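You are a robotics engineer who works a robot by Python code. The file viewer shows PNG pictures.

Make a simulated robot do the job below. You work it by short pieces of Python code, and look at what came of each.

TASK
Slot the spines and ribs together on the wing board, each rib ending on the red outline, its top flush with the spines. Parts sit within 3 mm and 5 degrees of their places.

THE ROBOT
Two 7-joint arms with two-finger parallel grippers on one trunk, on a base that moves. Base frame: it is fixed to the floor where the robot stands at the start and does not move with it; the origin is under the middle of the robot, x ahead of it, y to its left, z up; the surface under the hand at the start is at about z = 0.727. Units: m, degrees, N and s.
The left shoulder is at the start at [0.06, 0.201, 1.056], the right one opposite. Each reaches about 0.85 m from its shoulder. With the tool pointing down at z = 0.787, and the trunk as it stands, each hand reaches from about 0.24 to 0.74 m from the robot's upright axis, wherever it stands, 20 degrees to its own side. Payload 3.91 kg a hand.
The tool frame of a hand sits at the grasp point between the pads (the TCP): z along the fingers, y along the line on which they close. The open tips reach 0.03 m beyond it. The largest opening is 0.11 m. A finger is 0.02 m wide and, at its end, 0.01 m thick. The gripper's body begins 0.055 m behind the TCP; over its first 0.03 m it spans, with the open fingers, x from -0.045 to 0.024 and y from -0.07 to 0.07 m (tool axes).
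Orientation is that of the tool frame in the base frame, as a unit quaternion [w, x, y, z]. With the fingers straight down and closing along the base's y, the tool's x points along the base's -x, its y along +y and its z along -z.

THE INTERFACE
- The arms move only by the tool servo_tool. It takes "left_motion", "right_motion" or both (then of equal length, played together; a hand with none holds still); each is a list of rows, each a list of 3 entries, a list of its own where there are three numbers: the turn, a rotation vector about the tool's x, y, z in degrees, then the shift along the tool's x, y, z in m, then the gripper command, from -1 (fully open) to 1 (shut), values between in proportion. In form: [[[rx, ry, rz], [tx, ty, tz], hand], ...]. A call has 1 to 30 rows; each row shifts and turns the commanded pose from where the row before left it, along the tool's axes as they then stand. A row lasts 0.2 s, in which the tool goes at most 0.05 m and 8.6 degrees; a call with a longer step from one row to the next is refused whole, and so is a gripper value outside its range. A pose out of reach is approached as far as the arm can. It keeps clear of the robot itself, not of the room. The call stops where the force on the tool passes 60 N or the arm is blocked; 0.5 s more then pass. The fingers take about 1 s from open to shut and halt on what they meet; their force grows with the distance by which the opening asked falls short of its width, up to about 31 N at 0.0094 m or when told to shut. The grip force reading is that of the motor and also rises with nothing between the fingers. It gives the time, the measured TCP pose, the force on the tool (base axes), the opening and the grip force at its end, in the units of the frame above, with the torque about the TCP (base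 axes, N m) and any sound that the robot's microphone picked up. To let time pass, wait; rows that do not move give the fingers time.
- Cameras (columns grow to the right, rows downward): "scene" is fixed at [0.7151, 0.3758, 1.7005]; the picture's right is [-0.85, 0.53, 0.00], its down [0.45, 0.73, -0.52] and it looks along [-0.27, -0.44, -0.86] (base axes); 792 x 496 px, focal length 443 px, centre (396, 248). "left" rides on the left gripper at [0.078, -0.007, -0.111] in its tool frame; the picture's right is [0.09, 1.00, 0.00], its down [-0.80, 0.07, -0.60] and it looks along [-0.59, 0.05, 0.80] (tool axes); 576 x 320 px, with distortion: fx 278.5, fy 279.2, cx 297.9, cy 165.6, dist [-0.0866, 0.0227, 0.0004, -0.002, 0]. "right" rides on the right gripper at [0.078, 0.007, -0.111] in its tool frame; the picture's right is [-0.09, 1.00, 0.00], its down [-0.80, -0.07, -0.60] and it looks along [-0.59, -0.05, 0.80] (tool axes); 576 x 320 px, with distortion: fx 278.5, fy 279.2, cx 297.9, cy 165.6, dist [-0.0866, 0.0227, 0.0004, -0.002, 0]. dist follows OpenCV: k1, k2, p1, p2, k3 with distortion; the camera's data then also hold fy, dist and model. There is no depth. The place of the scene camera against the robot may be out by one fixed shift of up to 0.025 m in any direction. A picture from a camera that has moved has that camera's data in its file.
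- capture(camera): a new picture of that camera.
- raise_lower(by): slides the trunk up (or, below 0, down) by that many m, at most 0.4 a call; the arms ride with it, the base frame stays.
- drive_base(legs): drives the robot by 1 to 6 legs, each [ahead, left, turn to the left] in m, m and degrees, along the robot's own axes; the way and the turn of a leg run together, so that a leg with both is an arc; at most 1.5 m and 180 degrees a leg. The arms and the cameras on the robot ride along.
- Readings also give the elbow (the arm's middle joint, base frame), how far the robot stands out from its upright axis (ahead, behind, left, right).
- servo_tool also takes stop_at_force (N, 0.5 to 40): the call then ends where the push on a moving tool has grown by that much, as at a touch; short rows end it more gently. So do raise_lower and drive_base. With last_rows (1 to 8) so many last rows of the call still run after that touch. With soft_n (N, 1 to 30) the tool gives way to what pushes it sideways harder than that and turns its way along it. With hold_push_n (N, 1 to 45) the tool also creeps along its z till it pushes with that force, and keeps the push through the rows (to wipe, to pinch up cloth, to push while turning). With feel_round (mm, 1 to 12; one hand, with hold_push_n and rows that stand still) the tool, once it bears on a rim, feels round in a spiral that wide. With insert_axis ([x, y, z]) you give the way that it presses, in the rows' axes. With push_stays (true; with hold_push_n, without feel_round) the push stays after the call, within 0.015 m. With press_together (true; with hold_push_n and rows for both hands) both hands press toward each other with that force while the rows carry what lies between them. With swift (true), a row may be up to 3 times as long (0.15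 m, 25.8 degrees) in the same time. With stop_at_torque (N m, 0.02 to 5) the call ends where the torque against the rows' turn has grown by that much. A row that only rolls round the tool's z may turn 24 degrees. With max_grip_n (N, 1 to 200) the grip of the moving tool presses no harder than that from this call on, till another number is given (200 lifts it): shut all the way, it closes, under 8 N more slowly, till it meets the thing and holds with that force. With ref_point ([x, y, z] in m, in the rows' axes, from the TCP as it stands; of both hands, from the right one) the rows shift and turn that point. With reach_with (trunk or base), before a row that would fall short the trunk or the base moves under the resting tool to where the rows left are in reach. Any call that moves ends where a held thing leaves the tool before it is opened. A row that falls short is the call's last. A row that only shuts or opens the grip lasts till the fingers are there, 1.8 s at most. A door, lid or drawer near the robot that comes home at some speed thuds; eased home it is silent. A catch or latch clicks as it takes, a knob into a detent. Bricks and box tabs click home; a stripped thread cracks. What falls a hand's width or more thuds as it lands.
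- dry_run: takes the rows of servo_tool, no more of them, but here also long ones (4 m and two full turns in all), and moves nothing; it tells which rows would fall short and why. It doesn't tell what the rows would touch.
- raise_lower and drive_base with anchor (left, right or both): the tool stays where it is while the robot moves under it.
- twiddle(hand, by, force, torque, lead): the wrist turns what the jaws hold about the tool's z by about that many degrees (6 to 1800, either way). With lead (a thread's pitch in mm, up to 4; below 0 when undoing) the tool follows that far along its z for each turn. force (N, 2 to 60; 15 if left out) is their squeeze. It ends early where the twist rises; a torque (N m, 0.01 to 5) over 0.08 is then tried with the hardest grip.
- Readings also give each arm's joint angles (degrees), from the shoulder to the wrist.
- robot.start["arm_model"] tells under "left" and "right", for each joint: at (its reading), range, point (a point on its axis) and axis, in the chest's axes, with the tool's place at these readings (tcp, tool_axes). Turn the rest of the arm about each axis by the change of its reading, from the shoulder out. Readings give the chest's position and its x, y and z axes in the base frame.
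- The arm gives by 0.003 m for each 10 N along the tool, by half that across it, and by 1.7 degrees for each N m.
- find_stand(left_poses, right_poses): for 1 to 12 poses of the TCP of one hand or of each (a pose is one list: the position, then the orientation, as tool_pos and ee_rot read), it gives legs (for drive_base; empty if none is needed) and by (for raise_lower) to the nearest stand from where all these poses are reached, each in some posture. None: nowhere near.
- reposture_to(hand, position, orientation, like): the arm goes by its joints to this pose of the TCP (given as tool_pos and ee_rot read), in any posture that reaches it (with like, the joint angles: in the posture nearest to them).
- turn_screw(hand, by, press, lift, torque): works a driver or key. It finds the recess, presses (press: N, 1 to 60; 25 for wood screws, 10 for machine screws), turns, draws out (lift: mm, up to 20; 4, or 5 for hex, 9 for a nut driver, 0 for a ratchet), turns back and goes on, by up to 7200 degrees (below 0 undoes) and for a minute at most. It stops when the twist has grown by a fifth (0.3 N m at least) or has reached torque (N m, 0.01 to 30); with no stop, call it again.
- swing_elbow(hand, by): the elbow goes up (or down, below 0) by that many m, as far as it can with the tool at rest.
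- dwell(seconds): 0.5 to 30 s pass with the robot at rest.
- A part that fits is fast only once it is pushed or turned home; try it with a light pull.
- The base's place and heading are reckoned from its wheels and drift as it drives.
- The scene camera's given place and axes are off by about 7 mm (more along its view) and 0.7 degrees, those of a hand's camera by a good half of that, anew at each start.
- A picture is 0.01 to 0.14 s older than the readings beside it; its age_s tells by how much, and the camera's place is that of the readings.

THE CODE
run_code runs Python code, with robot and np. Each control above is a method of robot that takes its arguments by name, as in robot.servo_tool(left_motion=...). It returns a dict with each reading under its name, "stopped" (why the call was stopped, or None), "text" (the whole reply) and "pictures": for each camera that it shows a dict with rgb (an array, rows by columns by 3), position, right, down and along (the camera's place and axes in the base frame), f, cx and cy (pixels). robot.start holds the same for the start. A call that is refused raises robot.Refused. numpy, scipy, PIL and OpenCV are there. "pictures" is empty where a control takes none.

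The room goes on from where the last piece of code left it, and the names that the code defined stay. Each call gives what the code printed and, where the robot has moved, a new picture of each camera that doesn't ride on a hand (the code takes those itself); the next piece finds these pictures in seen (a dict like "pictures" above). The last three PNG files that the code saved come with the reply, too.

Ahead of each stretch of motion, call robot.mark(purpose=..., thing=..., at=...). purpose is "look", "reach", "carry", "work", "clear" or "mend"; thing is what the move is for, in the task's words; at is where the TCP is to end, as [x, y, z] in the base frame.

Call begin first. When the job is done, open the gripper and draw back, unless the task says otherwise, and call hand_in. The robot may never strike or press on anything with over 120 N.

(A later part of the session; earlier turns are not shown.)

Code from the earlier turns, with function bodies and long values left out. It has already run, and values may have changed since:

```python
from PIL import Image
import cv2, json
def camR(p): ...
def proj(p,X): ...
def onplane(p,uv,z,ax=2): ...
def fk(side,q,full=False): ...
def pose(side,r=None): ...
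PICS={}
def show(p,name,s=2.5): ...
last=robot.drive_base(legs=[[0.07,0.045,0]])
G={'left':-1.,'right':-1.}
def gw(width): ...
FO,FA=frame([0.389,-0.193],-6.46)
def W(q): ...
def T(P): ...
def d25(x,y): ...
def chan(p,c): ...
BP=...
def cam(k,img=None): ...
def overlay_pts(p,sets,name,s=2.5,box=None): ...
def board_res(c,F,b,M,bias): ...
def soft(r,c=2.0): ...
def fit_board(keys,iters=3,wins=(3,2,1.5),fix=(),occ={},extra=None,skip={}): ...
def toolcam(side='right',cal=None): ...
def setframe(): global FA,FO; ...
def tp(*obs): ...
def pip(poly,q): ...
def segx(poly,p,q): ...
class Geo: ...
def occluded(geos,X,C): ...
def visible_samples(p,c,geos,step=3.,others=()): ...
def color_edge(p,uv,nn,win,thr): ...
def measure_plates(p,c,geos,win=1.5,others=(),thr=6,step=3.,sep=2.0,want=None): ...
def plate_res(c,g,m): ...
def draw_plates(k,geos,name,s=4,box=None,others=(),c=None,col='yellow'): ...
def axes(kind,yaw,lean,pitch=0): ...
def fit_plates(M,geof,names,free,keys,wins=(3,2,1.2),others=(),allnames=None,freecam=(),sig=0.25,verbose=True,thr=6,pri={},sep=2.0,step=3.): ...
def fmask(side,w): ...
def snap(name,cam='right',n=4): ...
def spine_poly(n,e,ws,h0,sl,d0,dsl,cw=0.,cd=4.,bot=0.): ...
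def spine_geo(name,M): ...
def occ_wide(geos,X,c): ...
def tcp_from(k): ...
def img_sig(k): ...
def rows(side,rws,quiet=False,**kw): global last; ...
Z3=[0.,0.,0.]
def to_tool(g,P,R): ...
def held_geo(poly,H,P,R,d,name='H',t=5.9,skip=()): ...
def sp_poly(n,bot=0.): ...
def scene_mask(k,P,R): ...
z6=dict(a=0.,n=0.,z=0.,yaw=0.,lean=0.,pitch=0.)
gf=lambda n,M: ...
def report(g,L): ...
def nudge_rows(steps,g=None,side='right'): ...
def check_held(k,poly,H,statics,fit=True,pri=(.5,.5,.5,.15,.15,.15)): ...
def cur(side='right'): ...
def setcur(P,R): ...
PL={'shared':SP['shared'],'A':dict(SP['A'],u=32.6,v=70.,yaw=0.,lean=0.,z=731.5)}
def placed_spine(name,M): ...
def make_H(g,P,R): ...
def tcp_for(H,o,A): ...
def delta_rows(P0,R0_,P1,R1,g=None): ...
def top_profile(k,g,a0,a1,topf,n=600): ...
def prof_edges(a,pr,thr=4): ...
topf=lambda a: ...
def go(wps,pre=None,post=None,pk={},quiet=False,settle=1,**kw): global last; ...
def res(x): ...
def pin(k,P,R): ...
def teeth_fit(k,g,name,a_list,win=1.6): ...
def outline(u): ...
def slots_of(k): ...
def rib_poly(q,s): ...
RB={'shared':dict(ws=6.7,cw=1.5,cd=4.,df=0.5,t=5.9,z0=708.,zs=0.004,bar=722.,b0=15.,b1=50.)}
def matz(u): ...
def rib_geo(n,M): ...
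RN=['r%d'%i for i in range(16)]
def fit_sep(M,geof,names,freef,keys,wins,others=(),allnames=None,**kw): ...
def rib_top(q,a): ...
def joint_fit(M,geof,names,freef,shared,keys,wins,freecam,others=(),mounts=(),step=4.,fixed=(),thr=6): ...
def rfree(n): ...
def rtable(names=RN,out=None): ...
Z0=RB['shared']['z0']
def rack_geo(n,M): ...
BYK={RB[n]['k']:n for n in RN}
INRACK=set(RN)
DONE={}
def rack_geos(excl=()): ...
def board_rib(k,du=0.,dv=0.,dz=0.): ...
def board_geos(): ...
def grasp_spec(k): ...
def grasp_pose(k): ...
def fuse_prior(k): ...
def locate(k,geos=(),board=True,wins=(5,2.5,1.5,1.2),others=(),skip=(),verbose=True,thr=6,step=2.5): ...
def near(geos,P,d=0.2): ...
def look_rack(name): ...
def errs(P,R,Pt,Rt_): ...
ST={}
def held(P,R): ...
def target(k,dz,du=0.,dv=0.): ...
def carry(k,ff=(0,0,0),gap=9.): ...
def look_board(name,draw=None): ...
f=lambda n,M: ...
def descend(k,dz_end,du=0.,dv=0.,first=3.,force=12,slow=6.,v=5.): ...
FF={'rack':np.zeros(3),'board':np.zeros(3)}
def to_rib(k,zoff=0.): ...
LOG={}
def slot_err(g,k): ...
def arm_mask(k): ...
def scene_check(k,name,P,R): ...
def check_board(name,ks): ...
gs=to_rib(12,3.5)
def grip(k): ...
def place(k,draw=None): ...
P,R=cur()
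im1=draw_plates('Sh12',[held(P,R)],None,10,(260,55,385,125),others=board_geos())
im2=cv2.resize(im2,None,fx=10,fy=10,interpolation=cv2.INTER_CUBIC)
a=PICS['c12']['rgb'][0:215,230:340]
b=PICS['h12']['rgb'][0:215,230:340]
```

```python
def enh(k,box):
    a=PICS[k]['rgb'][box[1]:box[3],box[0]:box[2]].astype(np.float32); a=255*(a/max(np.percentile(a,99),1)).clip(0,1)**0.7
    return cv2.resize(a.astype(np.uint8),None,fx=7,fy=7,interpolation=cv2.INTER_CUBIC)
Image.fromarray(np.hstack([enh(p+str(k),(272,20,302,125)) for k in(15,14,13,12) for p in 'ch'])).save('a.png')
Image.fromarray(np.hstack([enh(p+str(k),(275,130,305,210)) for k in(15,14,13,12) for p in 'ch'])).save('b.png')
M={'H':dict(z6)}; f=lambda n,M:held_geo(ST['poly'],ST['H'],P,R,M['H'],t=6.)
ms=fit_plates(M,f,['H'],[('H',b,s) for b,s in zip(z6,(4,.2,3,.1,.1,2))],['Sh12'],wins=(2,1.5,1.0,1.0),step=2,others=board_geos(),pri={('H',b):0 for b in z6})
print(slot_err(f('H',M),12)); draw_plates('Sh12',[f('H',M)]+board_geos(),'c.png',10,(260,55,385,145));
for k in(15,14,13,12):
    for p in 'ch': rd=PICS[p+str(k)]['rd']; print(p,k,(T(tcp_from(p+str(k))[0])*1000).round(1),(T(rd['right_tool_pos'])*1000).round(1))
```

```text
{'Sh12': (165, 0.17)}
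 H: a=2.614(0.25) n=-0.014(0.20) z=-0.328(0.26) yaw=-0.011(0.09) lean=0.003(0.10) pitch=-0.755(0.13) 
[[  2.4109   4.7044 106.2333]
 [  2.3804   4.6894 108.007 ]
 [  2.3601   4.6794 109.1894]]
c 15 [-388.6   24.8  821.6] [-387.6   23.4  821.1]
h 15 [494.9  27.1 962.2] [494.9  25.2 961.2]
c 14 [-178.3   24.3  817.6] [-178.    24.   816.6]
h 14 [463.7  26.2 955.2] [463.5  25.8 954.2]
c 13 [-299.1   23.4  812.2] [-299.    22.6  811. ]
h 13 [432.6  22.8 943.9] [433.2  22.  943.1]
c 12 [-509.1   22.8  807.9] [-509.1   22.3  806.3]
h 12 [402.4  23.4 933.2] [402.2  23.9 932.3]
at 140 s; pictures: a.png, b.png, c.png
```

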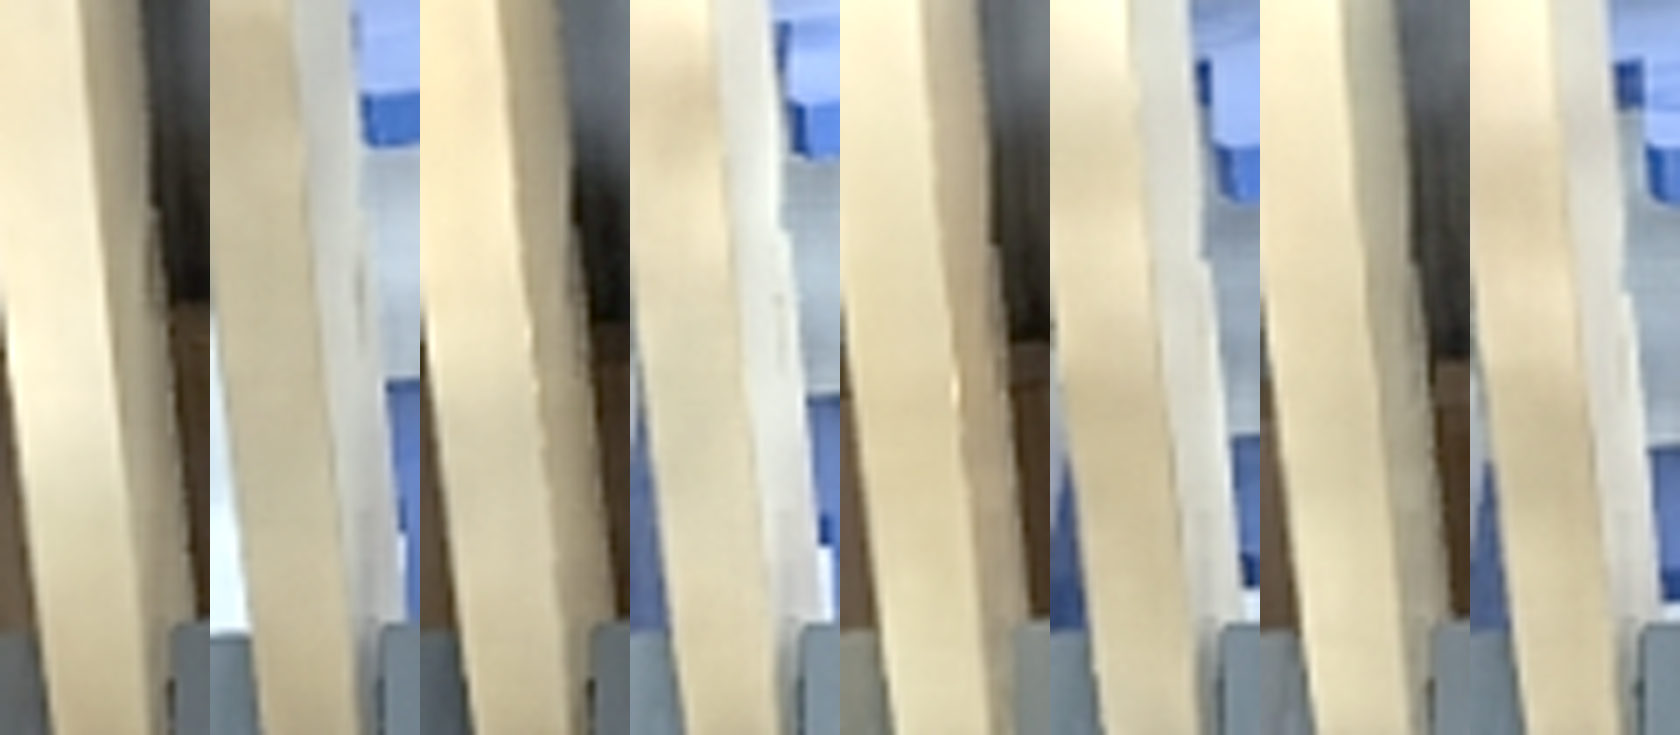

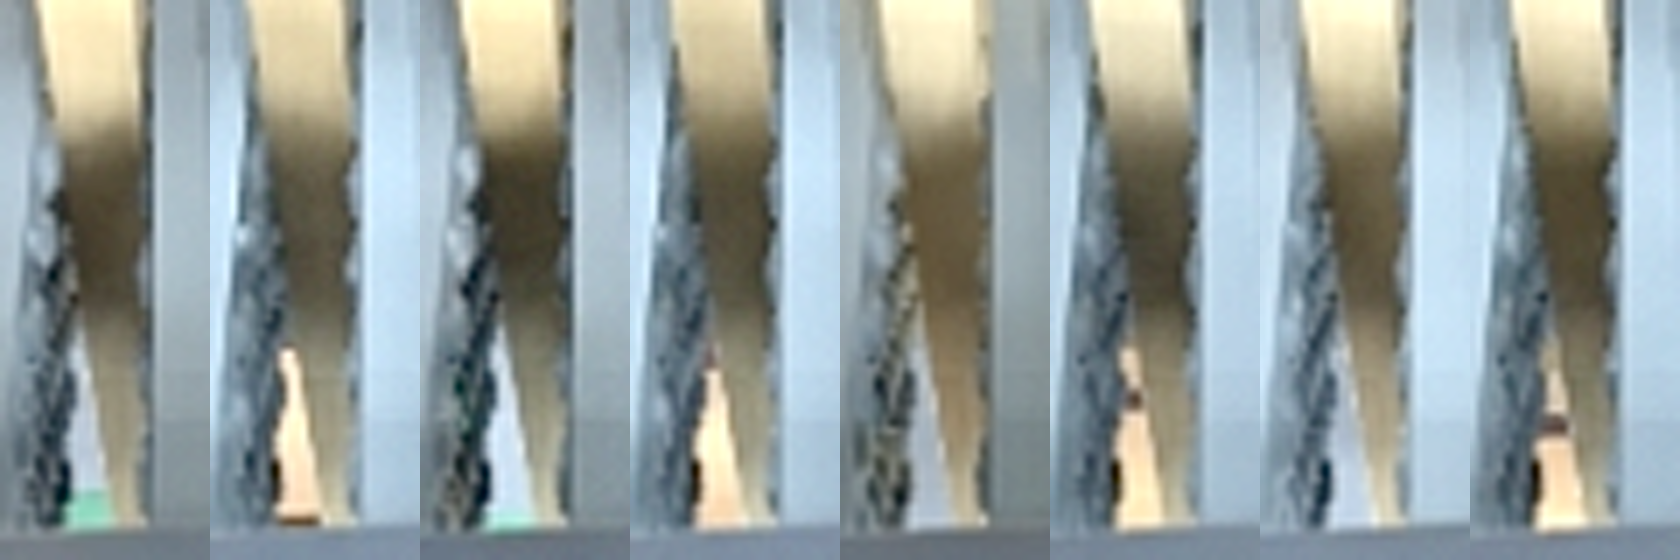

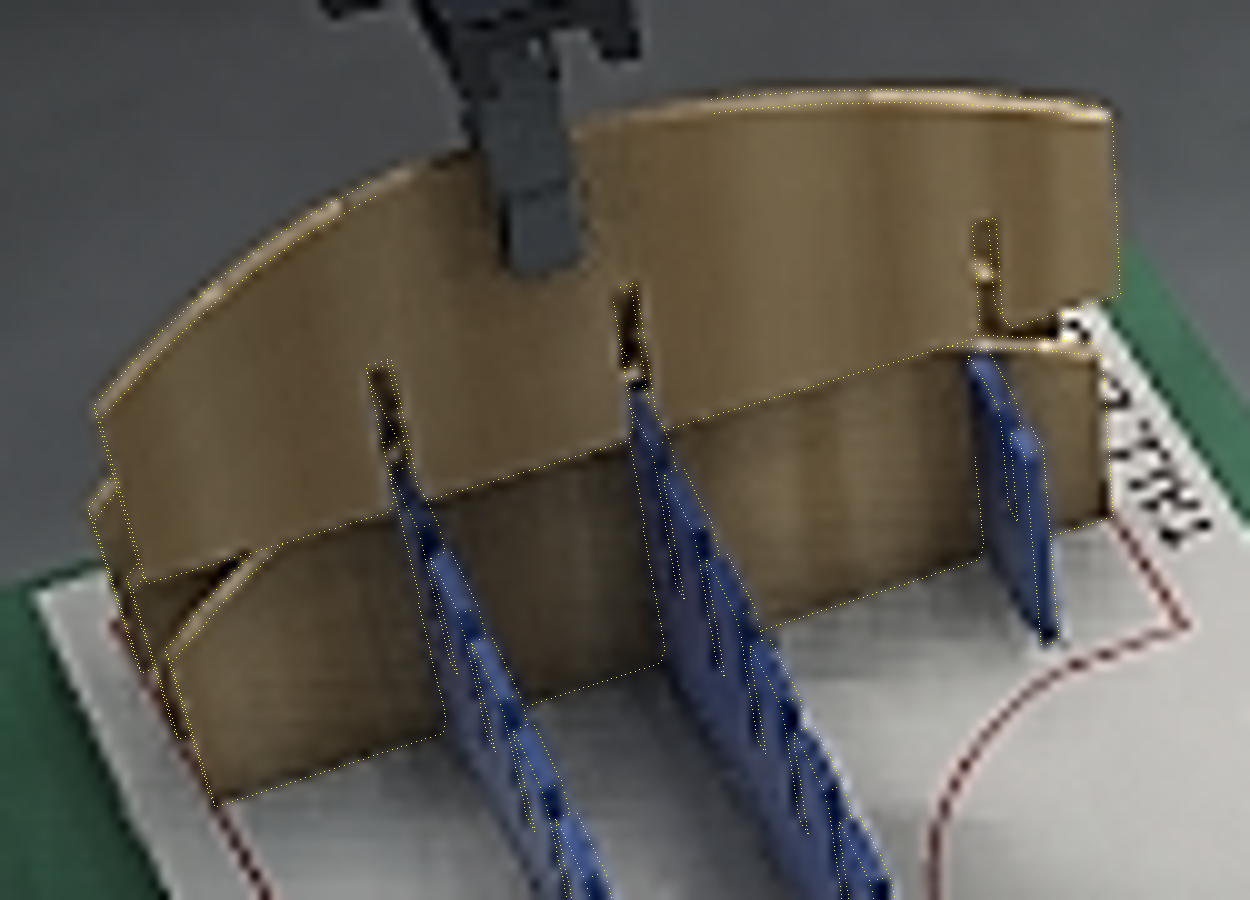

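```python
print(last['text'])
c=cam('L5')
for uv in [(590,330),(588,385),(560,300),(560,400),(558,460)]:
    print(uv,[(T(onplane(c,d25(*uv),y,1))*1000).round(0) for y in (0.05,-0.08,-0.18)])
print(tp(('L2',d25(298,355)),('L5',d25(543,319)),('S5',np.array([345+1000/6,225+210/6])-.5)))
show(snap('Lh12','left'),'a.png',2.5)
```

```text
time: 139.7
left_tool_pos: [0.4677, 0.5692, 0.9494]
left_ee_rot: [0.28, 0.674, 0.606, -0.316]
left_contact_force: [0.1, 0.9, -0.5]
left_wrist_torque: [-0.02, -0.01, -0.01]
left_gripper_width: 0.1101
left_grip_force: 0.0
left_joint angles: [54.5, 48.8, 7.9, 47.8, 10.1, 109.2, -142.0]
left_elbow: [0.2801, 0.5174, 1.1924]
right_tool_pos: [0.3759, -0.5878, 0.9323]
right_ee_rot: [0.0, 0.054, 0.999, 0.003]
right_contact_force: [-0.7, -0.1, -1.7]
right_wrist_torque: [0.0, -0.04, 0.0]
right_gripper_width: 0.0056
right_grip_force: 31.0
right_joint angles: [26.0, 33.2, -50.0, 78.8, 19.9, 60.4, -67.7]
right_elbow: [0.2994, -0.3276, 1.2945]
right joints allow a turn about the tool's z of: [260.0, -120.0]
the trunk leant on something, up to 6 N
trunk travel left (down, up): [-0.501, 0.089]
robot x, y, heading: [0.0769, 0.0466, 0.0]
stands out: [0.473, 0.287, 0.742, 0.692]
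chest position: [0.0742, 0.0439, 1.0564]
chest axes: [[1.0, 0.0013, -0.0017], [-0.0013, 1.0, -0.0001], [0.0017, 0.0001, 1.0]]
(590, 330) [array([-221., -142.,  850.]), array([ -88., -167.,  828.]), array([  15., -186.,  811.])]
(588, 385) [array([-221., -139.,  904.]), array([ -88., -163.,  892.]), array([  15., -182.,  883.])]
(560, 300) [array([-218., -175.,  822.]), array([ -83., -206.,  795.]), array([  20., -230.,  773.])]
(560, 400) [array([-219., -165.,  920.]), array([ -85., -195.,  912.]), array([  18., -217.,  905.])]
(558, 460) [array([-219., -162.,  978.]), array([ -85., -190.,  981.]), array([  18., -212.,  983.])]
(array([-275.2, -175.9,  852.9]), [array([1.5, 0.5]), array([-0.3,  0.1]), array([0.5, 0.1])])
at 140 s; pictures: a.png
```

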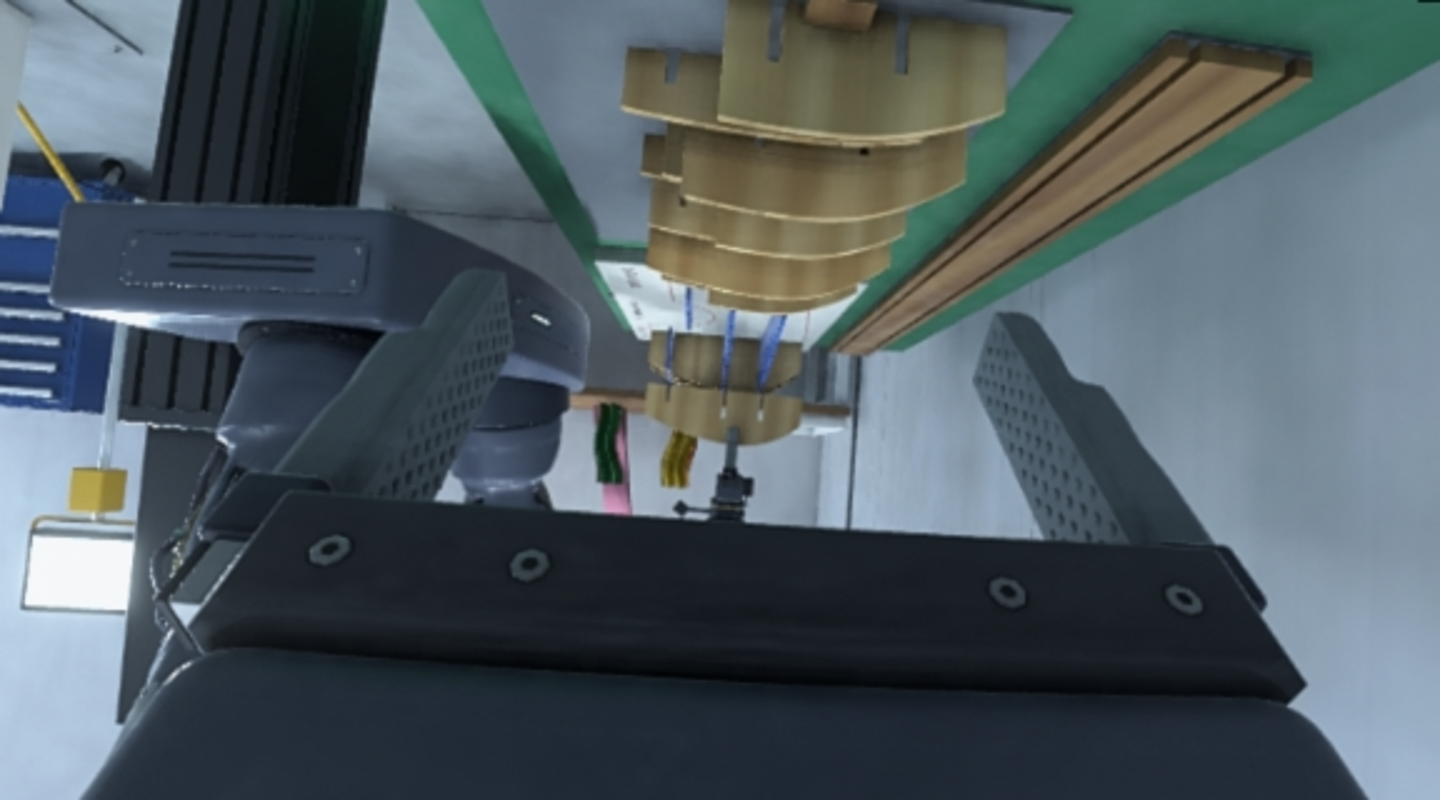

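```python
STD=('time','left_','right_','trunk travel','robot x','stands out','chest ','right joints allow','left joints allow')
def brief(r,side='right'):
    ex=[l for l in r['text'].split('\n') if l and not l.startswith(STD)]
    print('t',r['time'],r[side+'_tool_pos'],'F',r[side+'_contact_force'],'T',r[side+'_wrist_torque'],'w',r[side+'_gripper_width'],'gf',r[side+'_grip_force'],('!! '+' | '.join(ex)) if ex else '')
ST['H']=to_tool(held_geo(ST['poly'],ST['H'],P,R,dict(z6,a=1.9,z=-0.3,pitch=-0.755)),P,R); print(slot_err(held(P,R),12))
def insert(k,draw=None):
    Hk=RB[BYK[k]]['h']
    r=descend(k,Hk/2+5,du=FF.get('du',0.),slow=2); P,R,g=look_board('m%d'%k); e1=slot_err(g,k)
    assert r['stopped'] is None and np.abs(e1[:,:2]).max()<4, 'half depth'
    r=descend(k,-4.,first=1.5,slow=8); P,R,g=look_board('e%d'%k,draw); e2=slot_err(g,k)
    print(' elbow',last['right_elbow'])
    assert np.abs(e2[:,2]).max()<1.5, 'not home'
    return 3.5 if r['stopped'] is None else 0.
zo=insert(12,'a.png')
```

```text
[[  2.4265   3.9904 106.2588]
 [  2.3761   3.9754 108.0325]
 [  2.3424   3.9655 109.215 ]]
t 142.4 [0.3737, -0.5842, 0.8796] F [0.1, -0.9, 0.2] T [0.0, -0.01, -0.02] w 0.0056 gf 31.1 
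m12 corr [ 0.08 -0.31 -0.06 -0.69 -0.31 -0.06] sd [0.02 0.02 0.01 0.04 0.05 0.05] board (59, 0.2) plates (1224, 0.24)
 slots [-105, 0, 70] [[-0.94, 0.26, 53.45], [-0.96, 0.26, 54.01], [-0.96, 0.26, 54.39]] lean -0.0
t 145.6 [0.3727, -0.5842, 0.8237] F [0.3, -0.4, 6.3] T [0.06, 0.29, -0.08] w 0.0056 gf 30.7 
e12 corr [ 0.08  0.    0.04  1.16 -0.15  0.45] sd [0.02 0.03 0.01 0.02 0.03 0.03] board (17, 0.17) plates (809, 0.23)
 slots [-105, 0, 70] [[-0.07, 0.17, 0.93], [-0.1, 0.16, -0.0], [-0.12, 0.16, -0.62]] lean 0.05
 elbow [0.3314, -0.359, 1.2399]
at 146 s; pictures: scene, a.png
```

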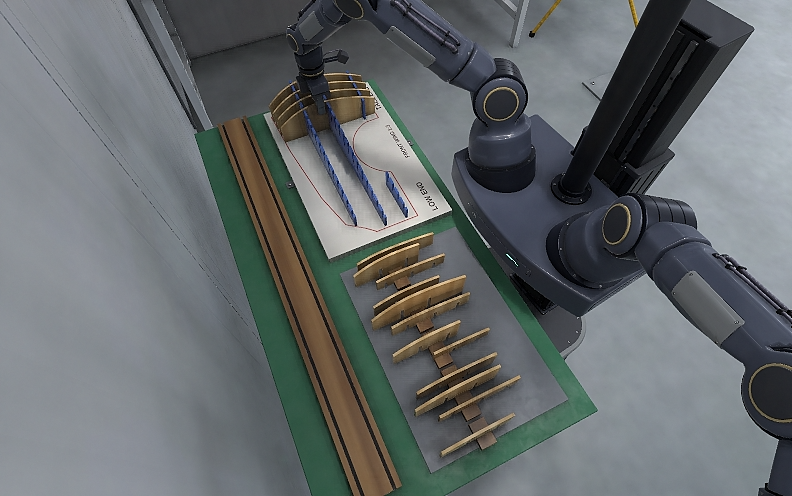

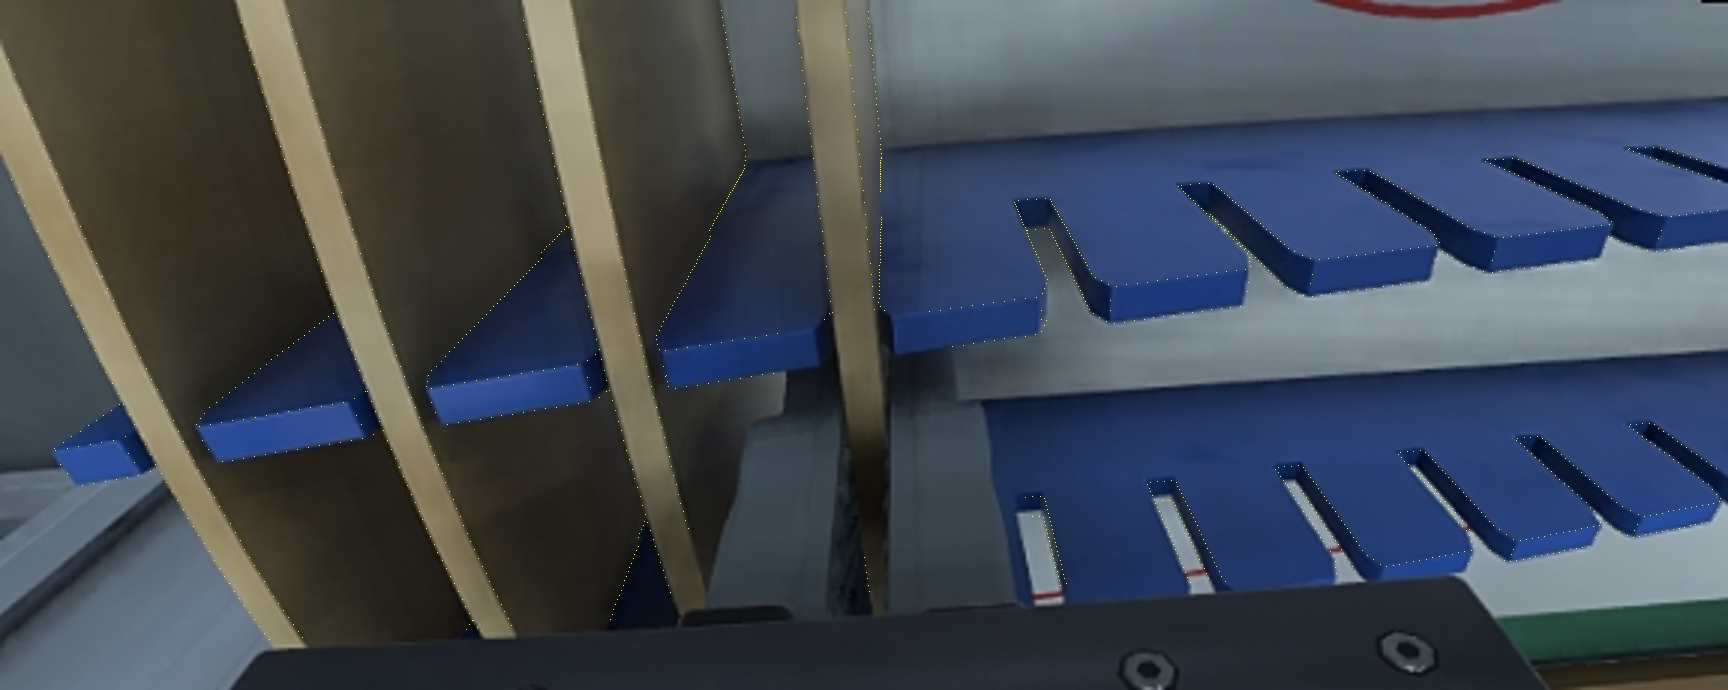

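```python
def to_rib(k,zoff=0.):
    P,R=cur(); P=P-[0,0,zoff/1000]; setcur(P,R); kp=ST['k']; DONE[kp]=True
    Pg,Rg=grasp_pose(k); q=RB[BYK[k]]; tips=Pg[2]*1000-29
    nb=[Z0+RB[m]['h'] for m in INRACK if m!=BYK[k] and abs(RB[m]['u']-q['u'])<40]
    w=0.022 if nb and max(nb)>tips-8 else 0.03; o=gw(w); o0=gw(0.016)
    z1=(BP['z']+RB[BYK[kp]]['h']+20+29)/1000; z2=(Z0+q['h']+22+29)/1000
    Pa=Pg+np.array([1.0,-1.5,0.5])/1000@FA; t0=T(P); t1=T(Pa)
    wps=[(W([t0[0],t0[1],z1]),R,o0),(W([t1[0],t1[1],z2+0.008]),Rg,o),(Pa,Rg,o)]; pk=dict(v=0.047,acc=0.014,blend=[0.025,0.028])
    robot.mark(purpose='reach',thing='rib for station %d'%(k+1),at=Pg.tolist())
    go(wps,pre=o0,pk=pk)
    P,R,gs=look_rack('g%d'%k); e=errs(P,R,Pg,Rg); print(' arrived',e,'opening',w,'elbow',last['right_elbow']); assert np.abs(e[0]).max()<7; return gs
def place(k,draw=None):
    Hk=RB[BYK[k]]['h']
    carry(k); P,R,g=look_board('h%d'%k); e0=slot_err(g,k)
    assert np.abs(e0[:,:2]).max()<8 and e0[:,2].min()>Hk+1, 'hover off'
    d=scene_check(k,'Sh%d'%k,P,R); assert np.abs(d-[0,0.7,0]).max()<1.8,'slipped?'
    return insert(k,draw)
gs=to_rib(11,2.5); draw_plates('g11',gs,'b.png',2,(0,0,576,230)); grip(11); zo=place(11,'a.png')
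```

```text
t 152.4 [0.4408, 0.0492, 0.7988] F [0.1, -0.6, -0.7] T [0.01, 0.05, -0.04] w 0.0221 gf 0.1 
  rows 21 err mm [ 0.1 -3.7 -4. ] deg [-0.11 -0.34 -0.05] [-60.3, 66.3, -38.1, 110.1, 40.8, 29.7, 6.0]
g11 corr [-0.02 -0.08 -0.03  0.62  0.46  1.43] sd [0.02 0.03 0.01 0.04 0.03 0.03] board (0, 0) plates (1035, 0.23)
 arrived (array([-0.27, -4.91, -1.98]), array([-0.09, -0.37, -0.06])) opening 0.022 elbow [0.2861, 0.0506, 1.2778]
t 154.2 [0.4458, 0.049, 0.8018] F [0.3, -0.4, -0.3] T [0.03, -0.01, 0.01] w 0.0052 gf 31.0 
c11 corr [-0.02 -0.09  0.01  0.58  0.7   0.46] sd [0.02 0.03 0.01 0.04 0.03 0.03] board (0, 0) plates (966, 0.26)
 gripped (array([ 0.11,  1.03, -0.39]), array([0.03, 0.03, 0.34]))
 least clearance 9.3
t 159.6 [0.3811, -0.5545, 0.9195] F [0.6, 0.0, -1.4] T [0.01, 0.01, -0.03] w 0.0051 gf 30.7 
  rows 21 err mm [ 0.9  0.4 -2.8] deg [ 0.05  0.36 -0.31] [18.7, 33.3, -54.9, 86.3, 22.6, 55.9, -67.7]
h11 corr [ 0.13 -0.07  0.02  0.35  0.07  0.38] sd [0.02 0.02 0.01 0.05 0.06 0.05] board (92, 0.15) plates (1597, 0.18)
 slots [0, 70] [[-0.33, 0.84, 101.71], [0.02, 0.84, 101.83]] lean 0.47
 scene says [[-0.04, 0.06, -0.26], [-0.05, 0.06, -0.4]] 131
t 162.3 [0.3782, -0.5545, 0.8711] F [0.1, -0.3, -0.9] T [0.0, 0.0, 0.01] w 0.0051 gf 31.1 
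m11 corr [0.07 0.03 0.02 0.75 0.22 0.32] sd [0.02 0.02 0.01 0.03 0.04 0.03] board (56, 0.13) plates (1367, 0.24)
 slots [0, 70] [[0.75, -2.06, 52.72], [0.51, -2.06, 52.43]] lean -0.05
t 165.5 [0.3803, -0.5534, 0.8184] F [-1.7, 0.1, 5.1] T [0.0, 0.27, -0.01] w 0.0051 gf 30.8 
e11 corr [ 0.   -0.26 -0.04 -0.38  0.18  0.52] sd [0.02 0.03 0.01 0.02 0.03 0.03] board (14, 0.06) plates (844, 0.34)
 slots [0, 70] [[0.32, -0.19, -0.17], [0.7, -0.19, 0.24]] lean -0.39
 elbow [0.337, -0.3395, 1.2504]
at 166 s; pictures: scene, b.png, a.png
```

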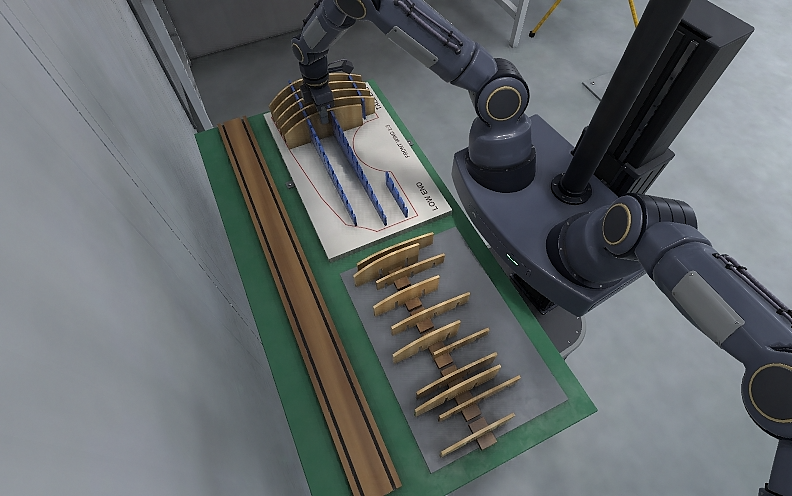

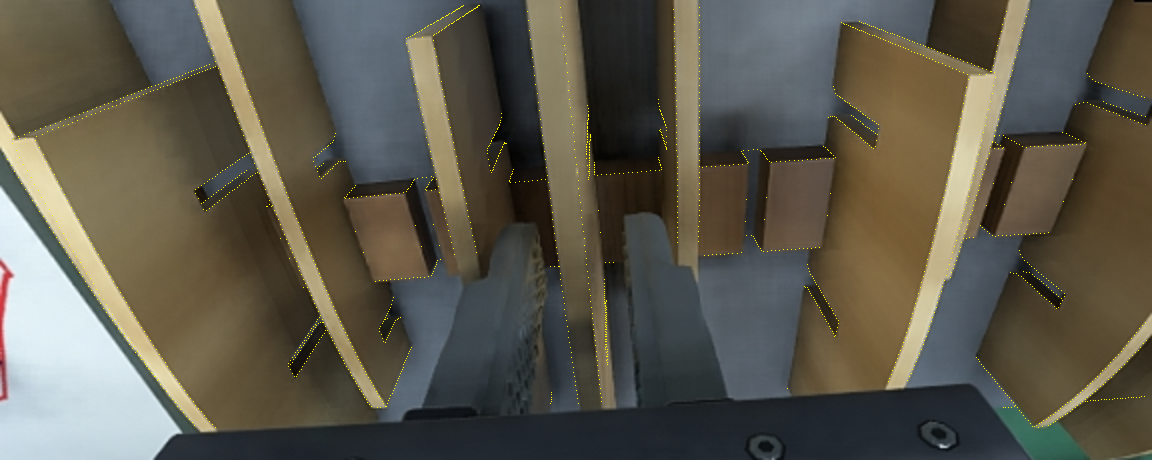

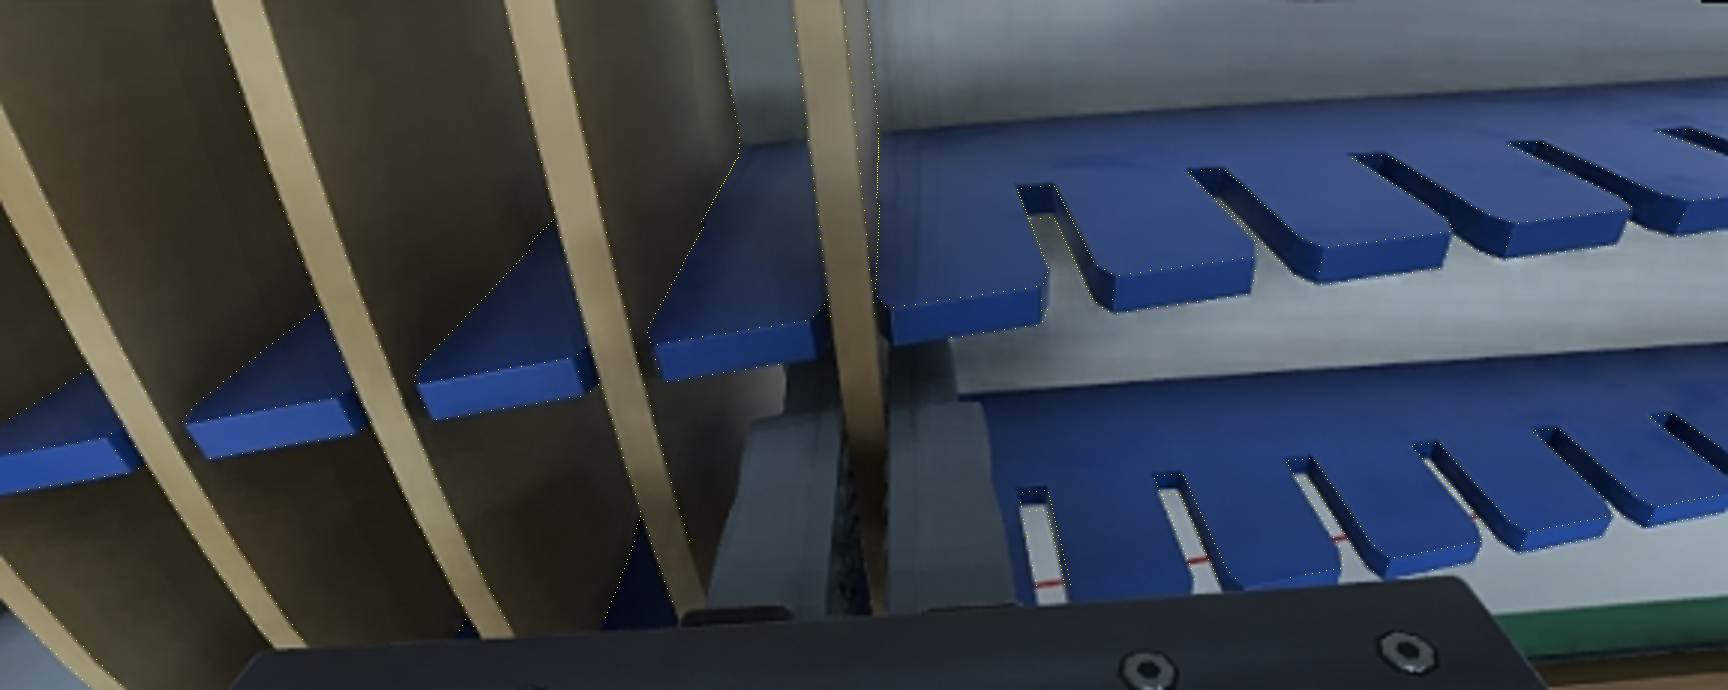

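```python
def to_rib(k,zoff=0.):
    P,R=cur(); P=P-[0,0,zoff/1000]; setcur(P,R); kp=ST['k']; DONE[kp]=True
    Pg,Rg=grasp_pose(k); q=RB[BYK[k]]; tips=Pg[2]*1000-29
    nb=[Z0+RB[m]['h'] for m in INRACK if m!=BYK[k] and abs(RB[m]['u']-q['u'])<40]
    w=0.022 if nb and max(nb)>tips-8 else 0.03; o=gw(w); o0=gw(0.016)
    z1=(BP['z']+RB[BYK[kp]]['h']+20+29)/1000; z2=(Z0+q['h']+22+29)/1000
    Pa=Pg+np.array([0.7,0,1.0])/1000@FA; t0=T(P); t1=T(Pa)
    wps=[(W([t0[0],t0[1],z1]),R,o0),(W([t1[0],t1[1],z2+0.008]),Rg,o),(Pa,Rg,o)]; pk=dict(v=0.047,acc=0.014,blend=[0.025,0.028])
    robot.mark(purpose='reach',thing='rib for station %d'%(k+1),at=Pg.tolist())
    go(wps,pre=o0,pk=pk)
    P,R,gs=look_rack('g%d'%k); e=errs(P,R,Pg,Rg); print(' arrived',e,'opening',w,'elbow',last['right_elbow']); assert np.abs(e[0]).max()<7; return gs
def cycle(k,zoff=2.5):
    gs=to_rib(k,zoff); draw_plates('g%d'%k,gs,'b.png',2,(0,0,576,230)); grip(k); return place(k,'a.png')
zo=cycle(10)
```

```text
t 173.2 [0.4843, 0.2558, 0.7986] F [-1.3, 1.0, 0.4] T [0.01, -0.03, 0.0] w 0.0225 gf 0.1 
  rows 25 err mm [ 0.5 -1.   0.3] deg [-0.35 -0.13  0.07] [-68.6, 87.2, -42.6, 66.9, 40.4, 55.9, 33.6]
g10 corr [-0.1  -0.04 -0.    0.18  0.66  0.88] sd [0.02 0.05 0.01 0.07 0.03 0.04] board (0, 0) plates (823, 0.35)
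 arrived (array([ 0.22, -0.6 ,  2.66]), array([-0.27, -0.2 ,  0.03])) opening 0.022 elbow [0.2546, 0.1329, 1.1798]
t 174.7 [0.4844, 0.2555, 0.7963] F [-0.3, -0.6, 0.1] T [-0.02, -0.02, -0.02] w 0.0054 gf 31.1 
c10 corr [-0.02 -0.04 -0.03  0.41  0.83  0.83] sd [0.02 0.05 0.02 0.07 0.04 0.04] board (0, 0) plates (752, 0.32)
 gripped (array([ 0.65, -0.69,  0.03]), array([-0.03,  0.45,  0.03]))
 least clearance 9.3
t 180.2 [0.4039, -0.5265, 0.9154] F [0.2, 0.3, -0.9] T [-0.02, -0.01, -0.02] w 0.0053 gf 30.7 
  rows 24 err mm [2.6 5.2 2.6] deg [ 0.03 -0.34  0.15] [13.0, 33.7, -55.7, 89.4, 21.8, 53.3, -63.7]
h10 corr [ 0.   -0.44 -0.04 -1.3   0.78  0.53] sd [0.02 0.02 0.01 0.05 0.06 0.05] board (89, 0.16) plates (1548, 0.24)
 slots [0, 70] [[2.39, 4.09, 101.28], [2.28, 4.09, 101.88]] lean -0.14
 scene says [[-0.0, 1.31, -0.17], [-0.03, 1.31, -0.72]] 109
t 182.9 [0.3984, -0.5204, 0.8613] F [1.5, 0.4, 0.0] T [-0.02, -0.15, -0.01] w 0.0053 gf 31.2 
m10 corr [ 0.04  0.12  0.    1.23 -0.05  0.44] sd [0.02 0.02 0.01 0.03 0.04 0.03] board (74, 0.12) plates (1463, 0.22)
 slots [0, 70] [[-2.43, -0.54, 48.37], [-2.6, -0.54, 47.91]] lean 0.14
t 185.9 [0.398, -0.5239, 0.8143] F [0.6, 1.2, 8.7] T [0.08, 0.2, -0.09] w 0.0053 gf 31.2 
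e10 corr [ 0.06  0.12 -0.03  0.41  0.47  0.64] sd [0.02 0.03 0.01 0.02 0.02 0.03] board (14, 0.16) plates (950, 0.26)
 slots [0, 70] [[0.28, -0.72, 0.39], [0.26, -0.72, 0.18]] lean -0.02
 elbow [0.3507, -0.3245, 1.2556]
at 186 s; pictures: scene, b.png, a.png
```

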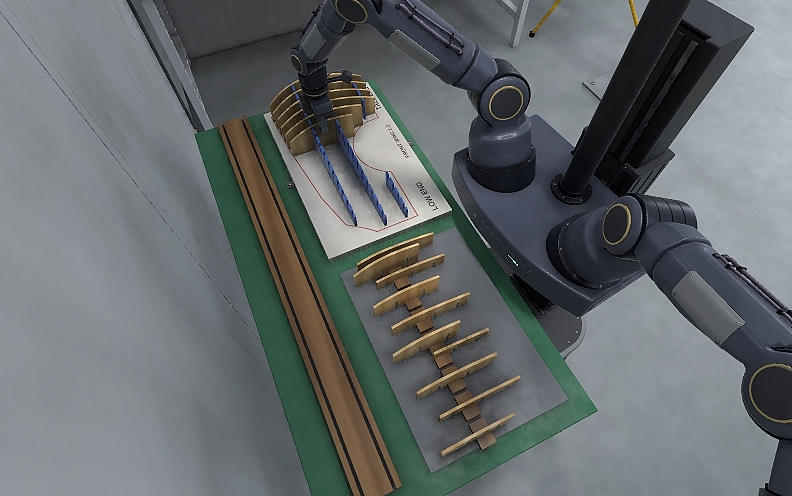

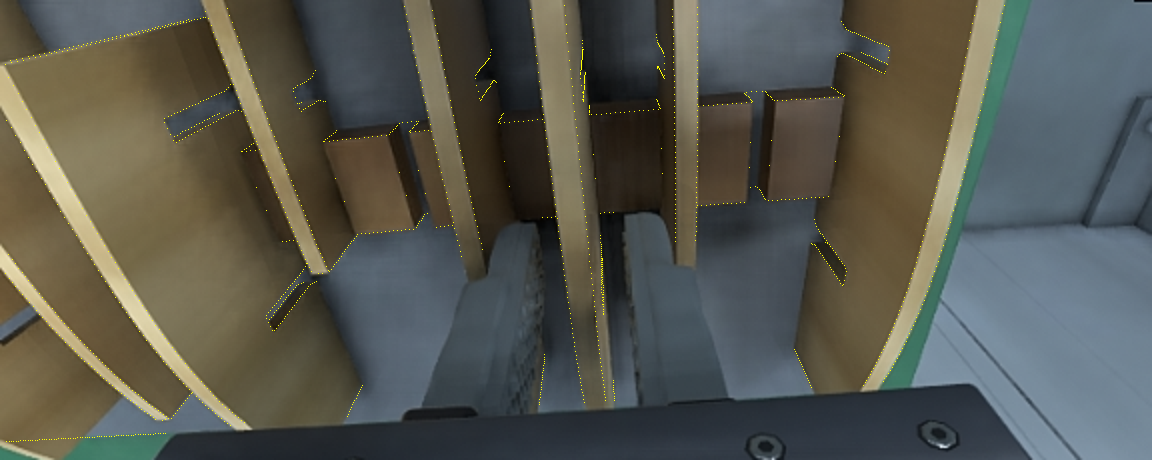

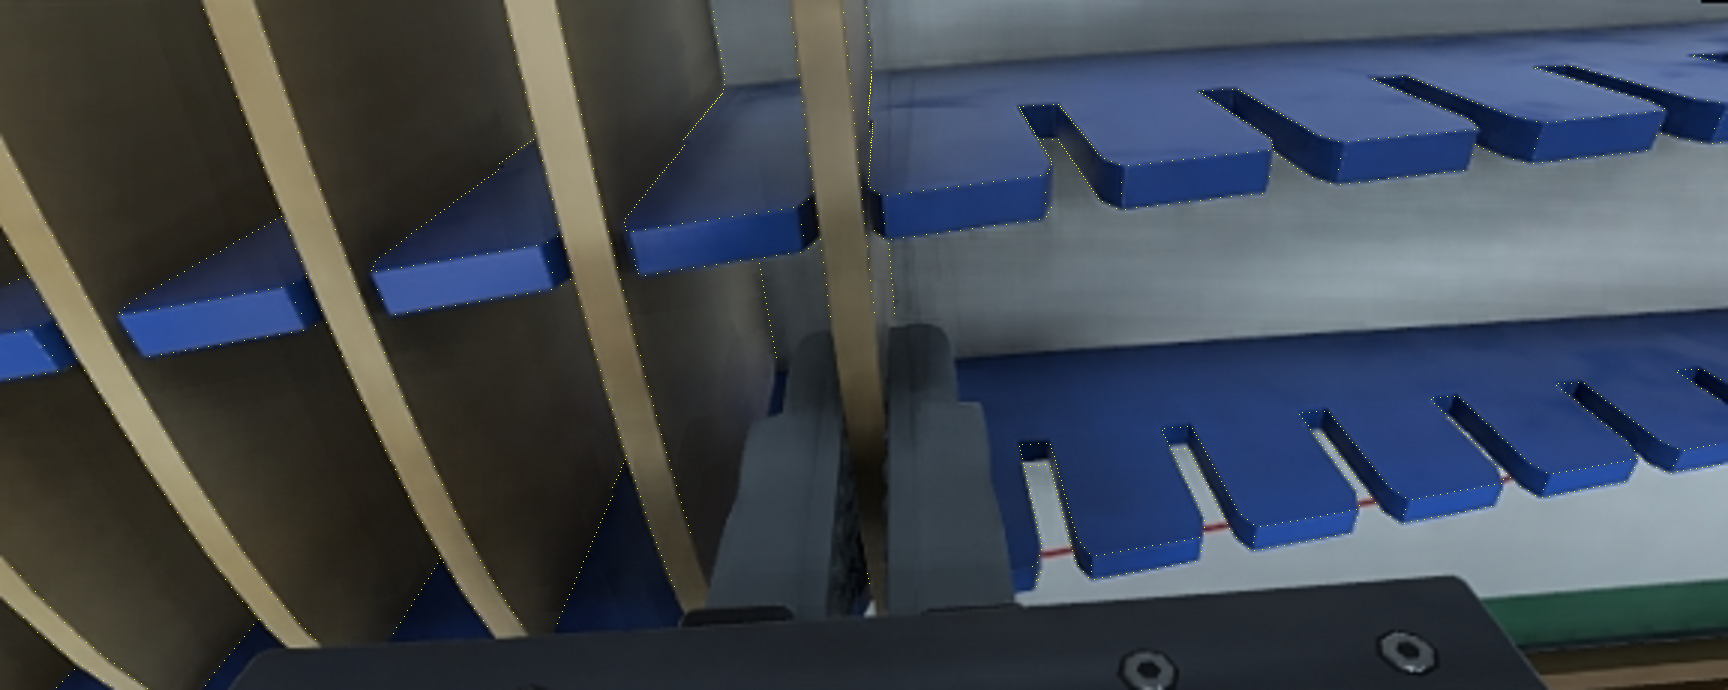

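```python
def insert(k,draw=None):
    Hk=RB[BYK[k]]['h']; e0=slot_err(held(*cur()),k).mean(0)
    r=descend(k,Hk/2+5,du=float(np.clip(0.4*e0[0],-1,1)),dv=float(np.clip(0.15*e0[1]+0.2,-1,1)),slow=2); P,R,g=look_board('m%d'%k); e1=slot_err(g,k)
    assert r['stopped'] is None and np.abs(e1[:,:2]).max()<4, 'half depth'
    r=descend(k,-4.,first=1.5,slow=8); P,R,g=look_board('e%d'%k,draw); e2=slot_err(g,k)
    print(' elbow',last['right_elbow'])
    assert np.abs(e2[:,2]).max()<1.5, 'not home'
    return 3.5 if r['stopped'] is None else 0.
zo=cycle(9)
```

```text
t 191.6 [0.4542, -0.0718, 0.7898] F [0.2, 0.0, 0.1] T [0.0, 0.03, 0.0] w 0.022 gf 0.0 
  rows 18 err mm [-0.7  1.3 -3.3] deg [ 0.24 -0.44  0.3 ] [-42.7, 59.5, -39.2, 118.1, 41.9, 20.9, -16.4]
g9 corr [-0.05 -0.1  -0.03  1.14  0.8   0.6 ] sd [0.04 0.05 0.02 0.08 0.03 0.08] board (0, 0) plates (575, 0.25)
 arrived (array([-0.67,  1.  , -1.73]), array([ 0.34, -0.39,  0.26])) opening 0.022 elbow [0.3479, -0.0267, 1.2841]
t 193.3 [0.4524, -0.0719, 0.7923] F [0.0, -1.2, 0.0] T [-0.05, 0.01, 0.01] w 0.005 gf 30.6 
c9 corr [-0.05 -0.03 -0.03  0.25 -0.1   0.25] sd [0.04 0.05 0.02 0.09 0.04 0.08] board (0, 0) plates (575, 0.24)
 gripped (array([ 0.22, -0.01,  0.7 ]), array([-0.06,  0.06, -0.21]))
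 least clearance 9.3
t 196.7 [0.4042, -0.4942, 0.9002] F [-0.1, 1.1, -1.1] T [0.0, -0.02, 0.02] w 0.0049 gf 31.5 
  rows 16 err mm [ 2.4 -2.2 -2.9] deg [ 0.04  0.12 -0.31] [8.0, 33.9, -57.6, 95.5, 23.2, 49.2, -62.6]
h9 corr [0.03 0.06 0.03 1.06 0.33 0.92] sd [0.02 0.02 0.01 0.05 0.05 0.04] board (87, 0.11) plates (1673, 0.23)
 slots [0, 70] [[1.7, -0.95, 92.01], [2.01, -0.95, 91.88]] lean 0.15
 scene says [[-0.03, 0.33, 0.04], [-0.03, 0.33, -0.27]] 127
t 199.0 [0.4056, -0.4935, 0.8577] F [-0.4, 1.5, -0.1] T [0.05, 0.01, 0.0] w 0.0049 gf 31.1 
m9 corr [-0.08 -0.33 -0.02  0.81  0.5   0.77] sd [0.02 0.02 0.01 0.03 0.03 0.03] board (68, 0.09) plates (1497, 0.48)
 slots [0, 70] [[1.03, 0.48, 49.29], [0.66, 0.47, 49.41]] lean 0.2
t 202.5 [0.4063, -0.4925, 0.8088] F [-0.4, -0.6, 2.2] T [0.0, 0.07, -0.03] w 0.0049 gf 30.8 !! stopped in row 14 (right hand): the force on the tool changed by as much as was asked; the commanded pose now lies on the row's line, as far along as the tool got
e9 corr [-0.04  0.02 -0.    0.89  0.39  0.04] sd [0.02 0.03 0.01 0.02 0.02 0.03] board (13, 0.06) plates (929, 0.33)
 slots [0, 70] [[0.18, 0.07, -0.05], [0.47, 0.07, 0.02]] lean -0.13
 elbow [0.358, -0.3072, 1.2629]
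at 202 s; pictures: scene, b.png, a.png
```

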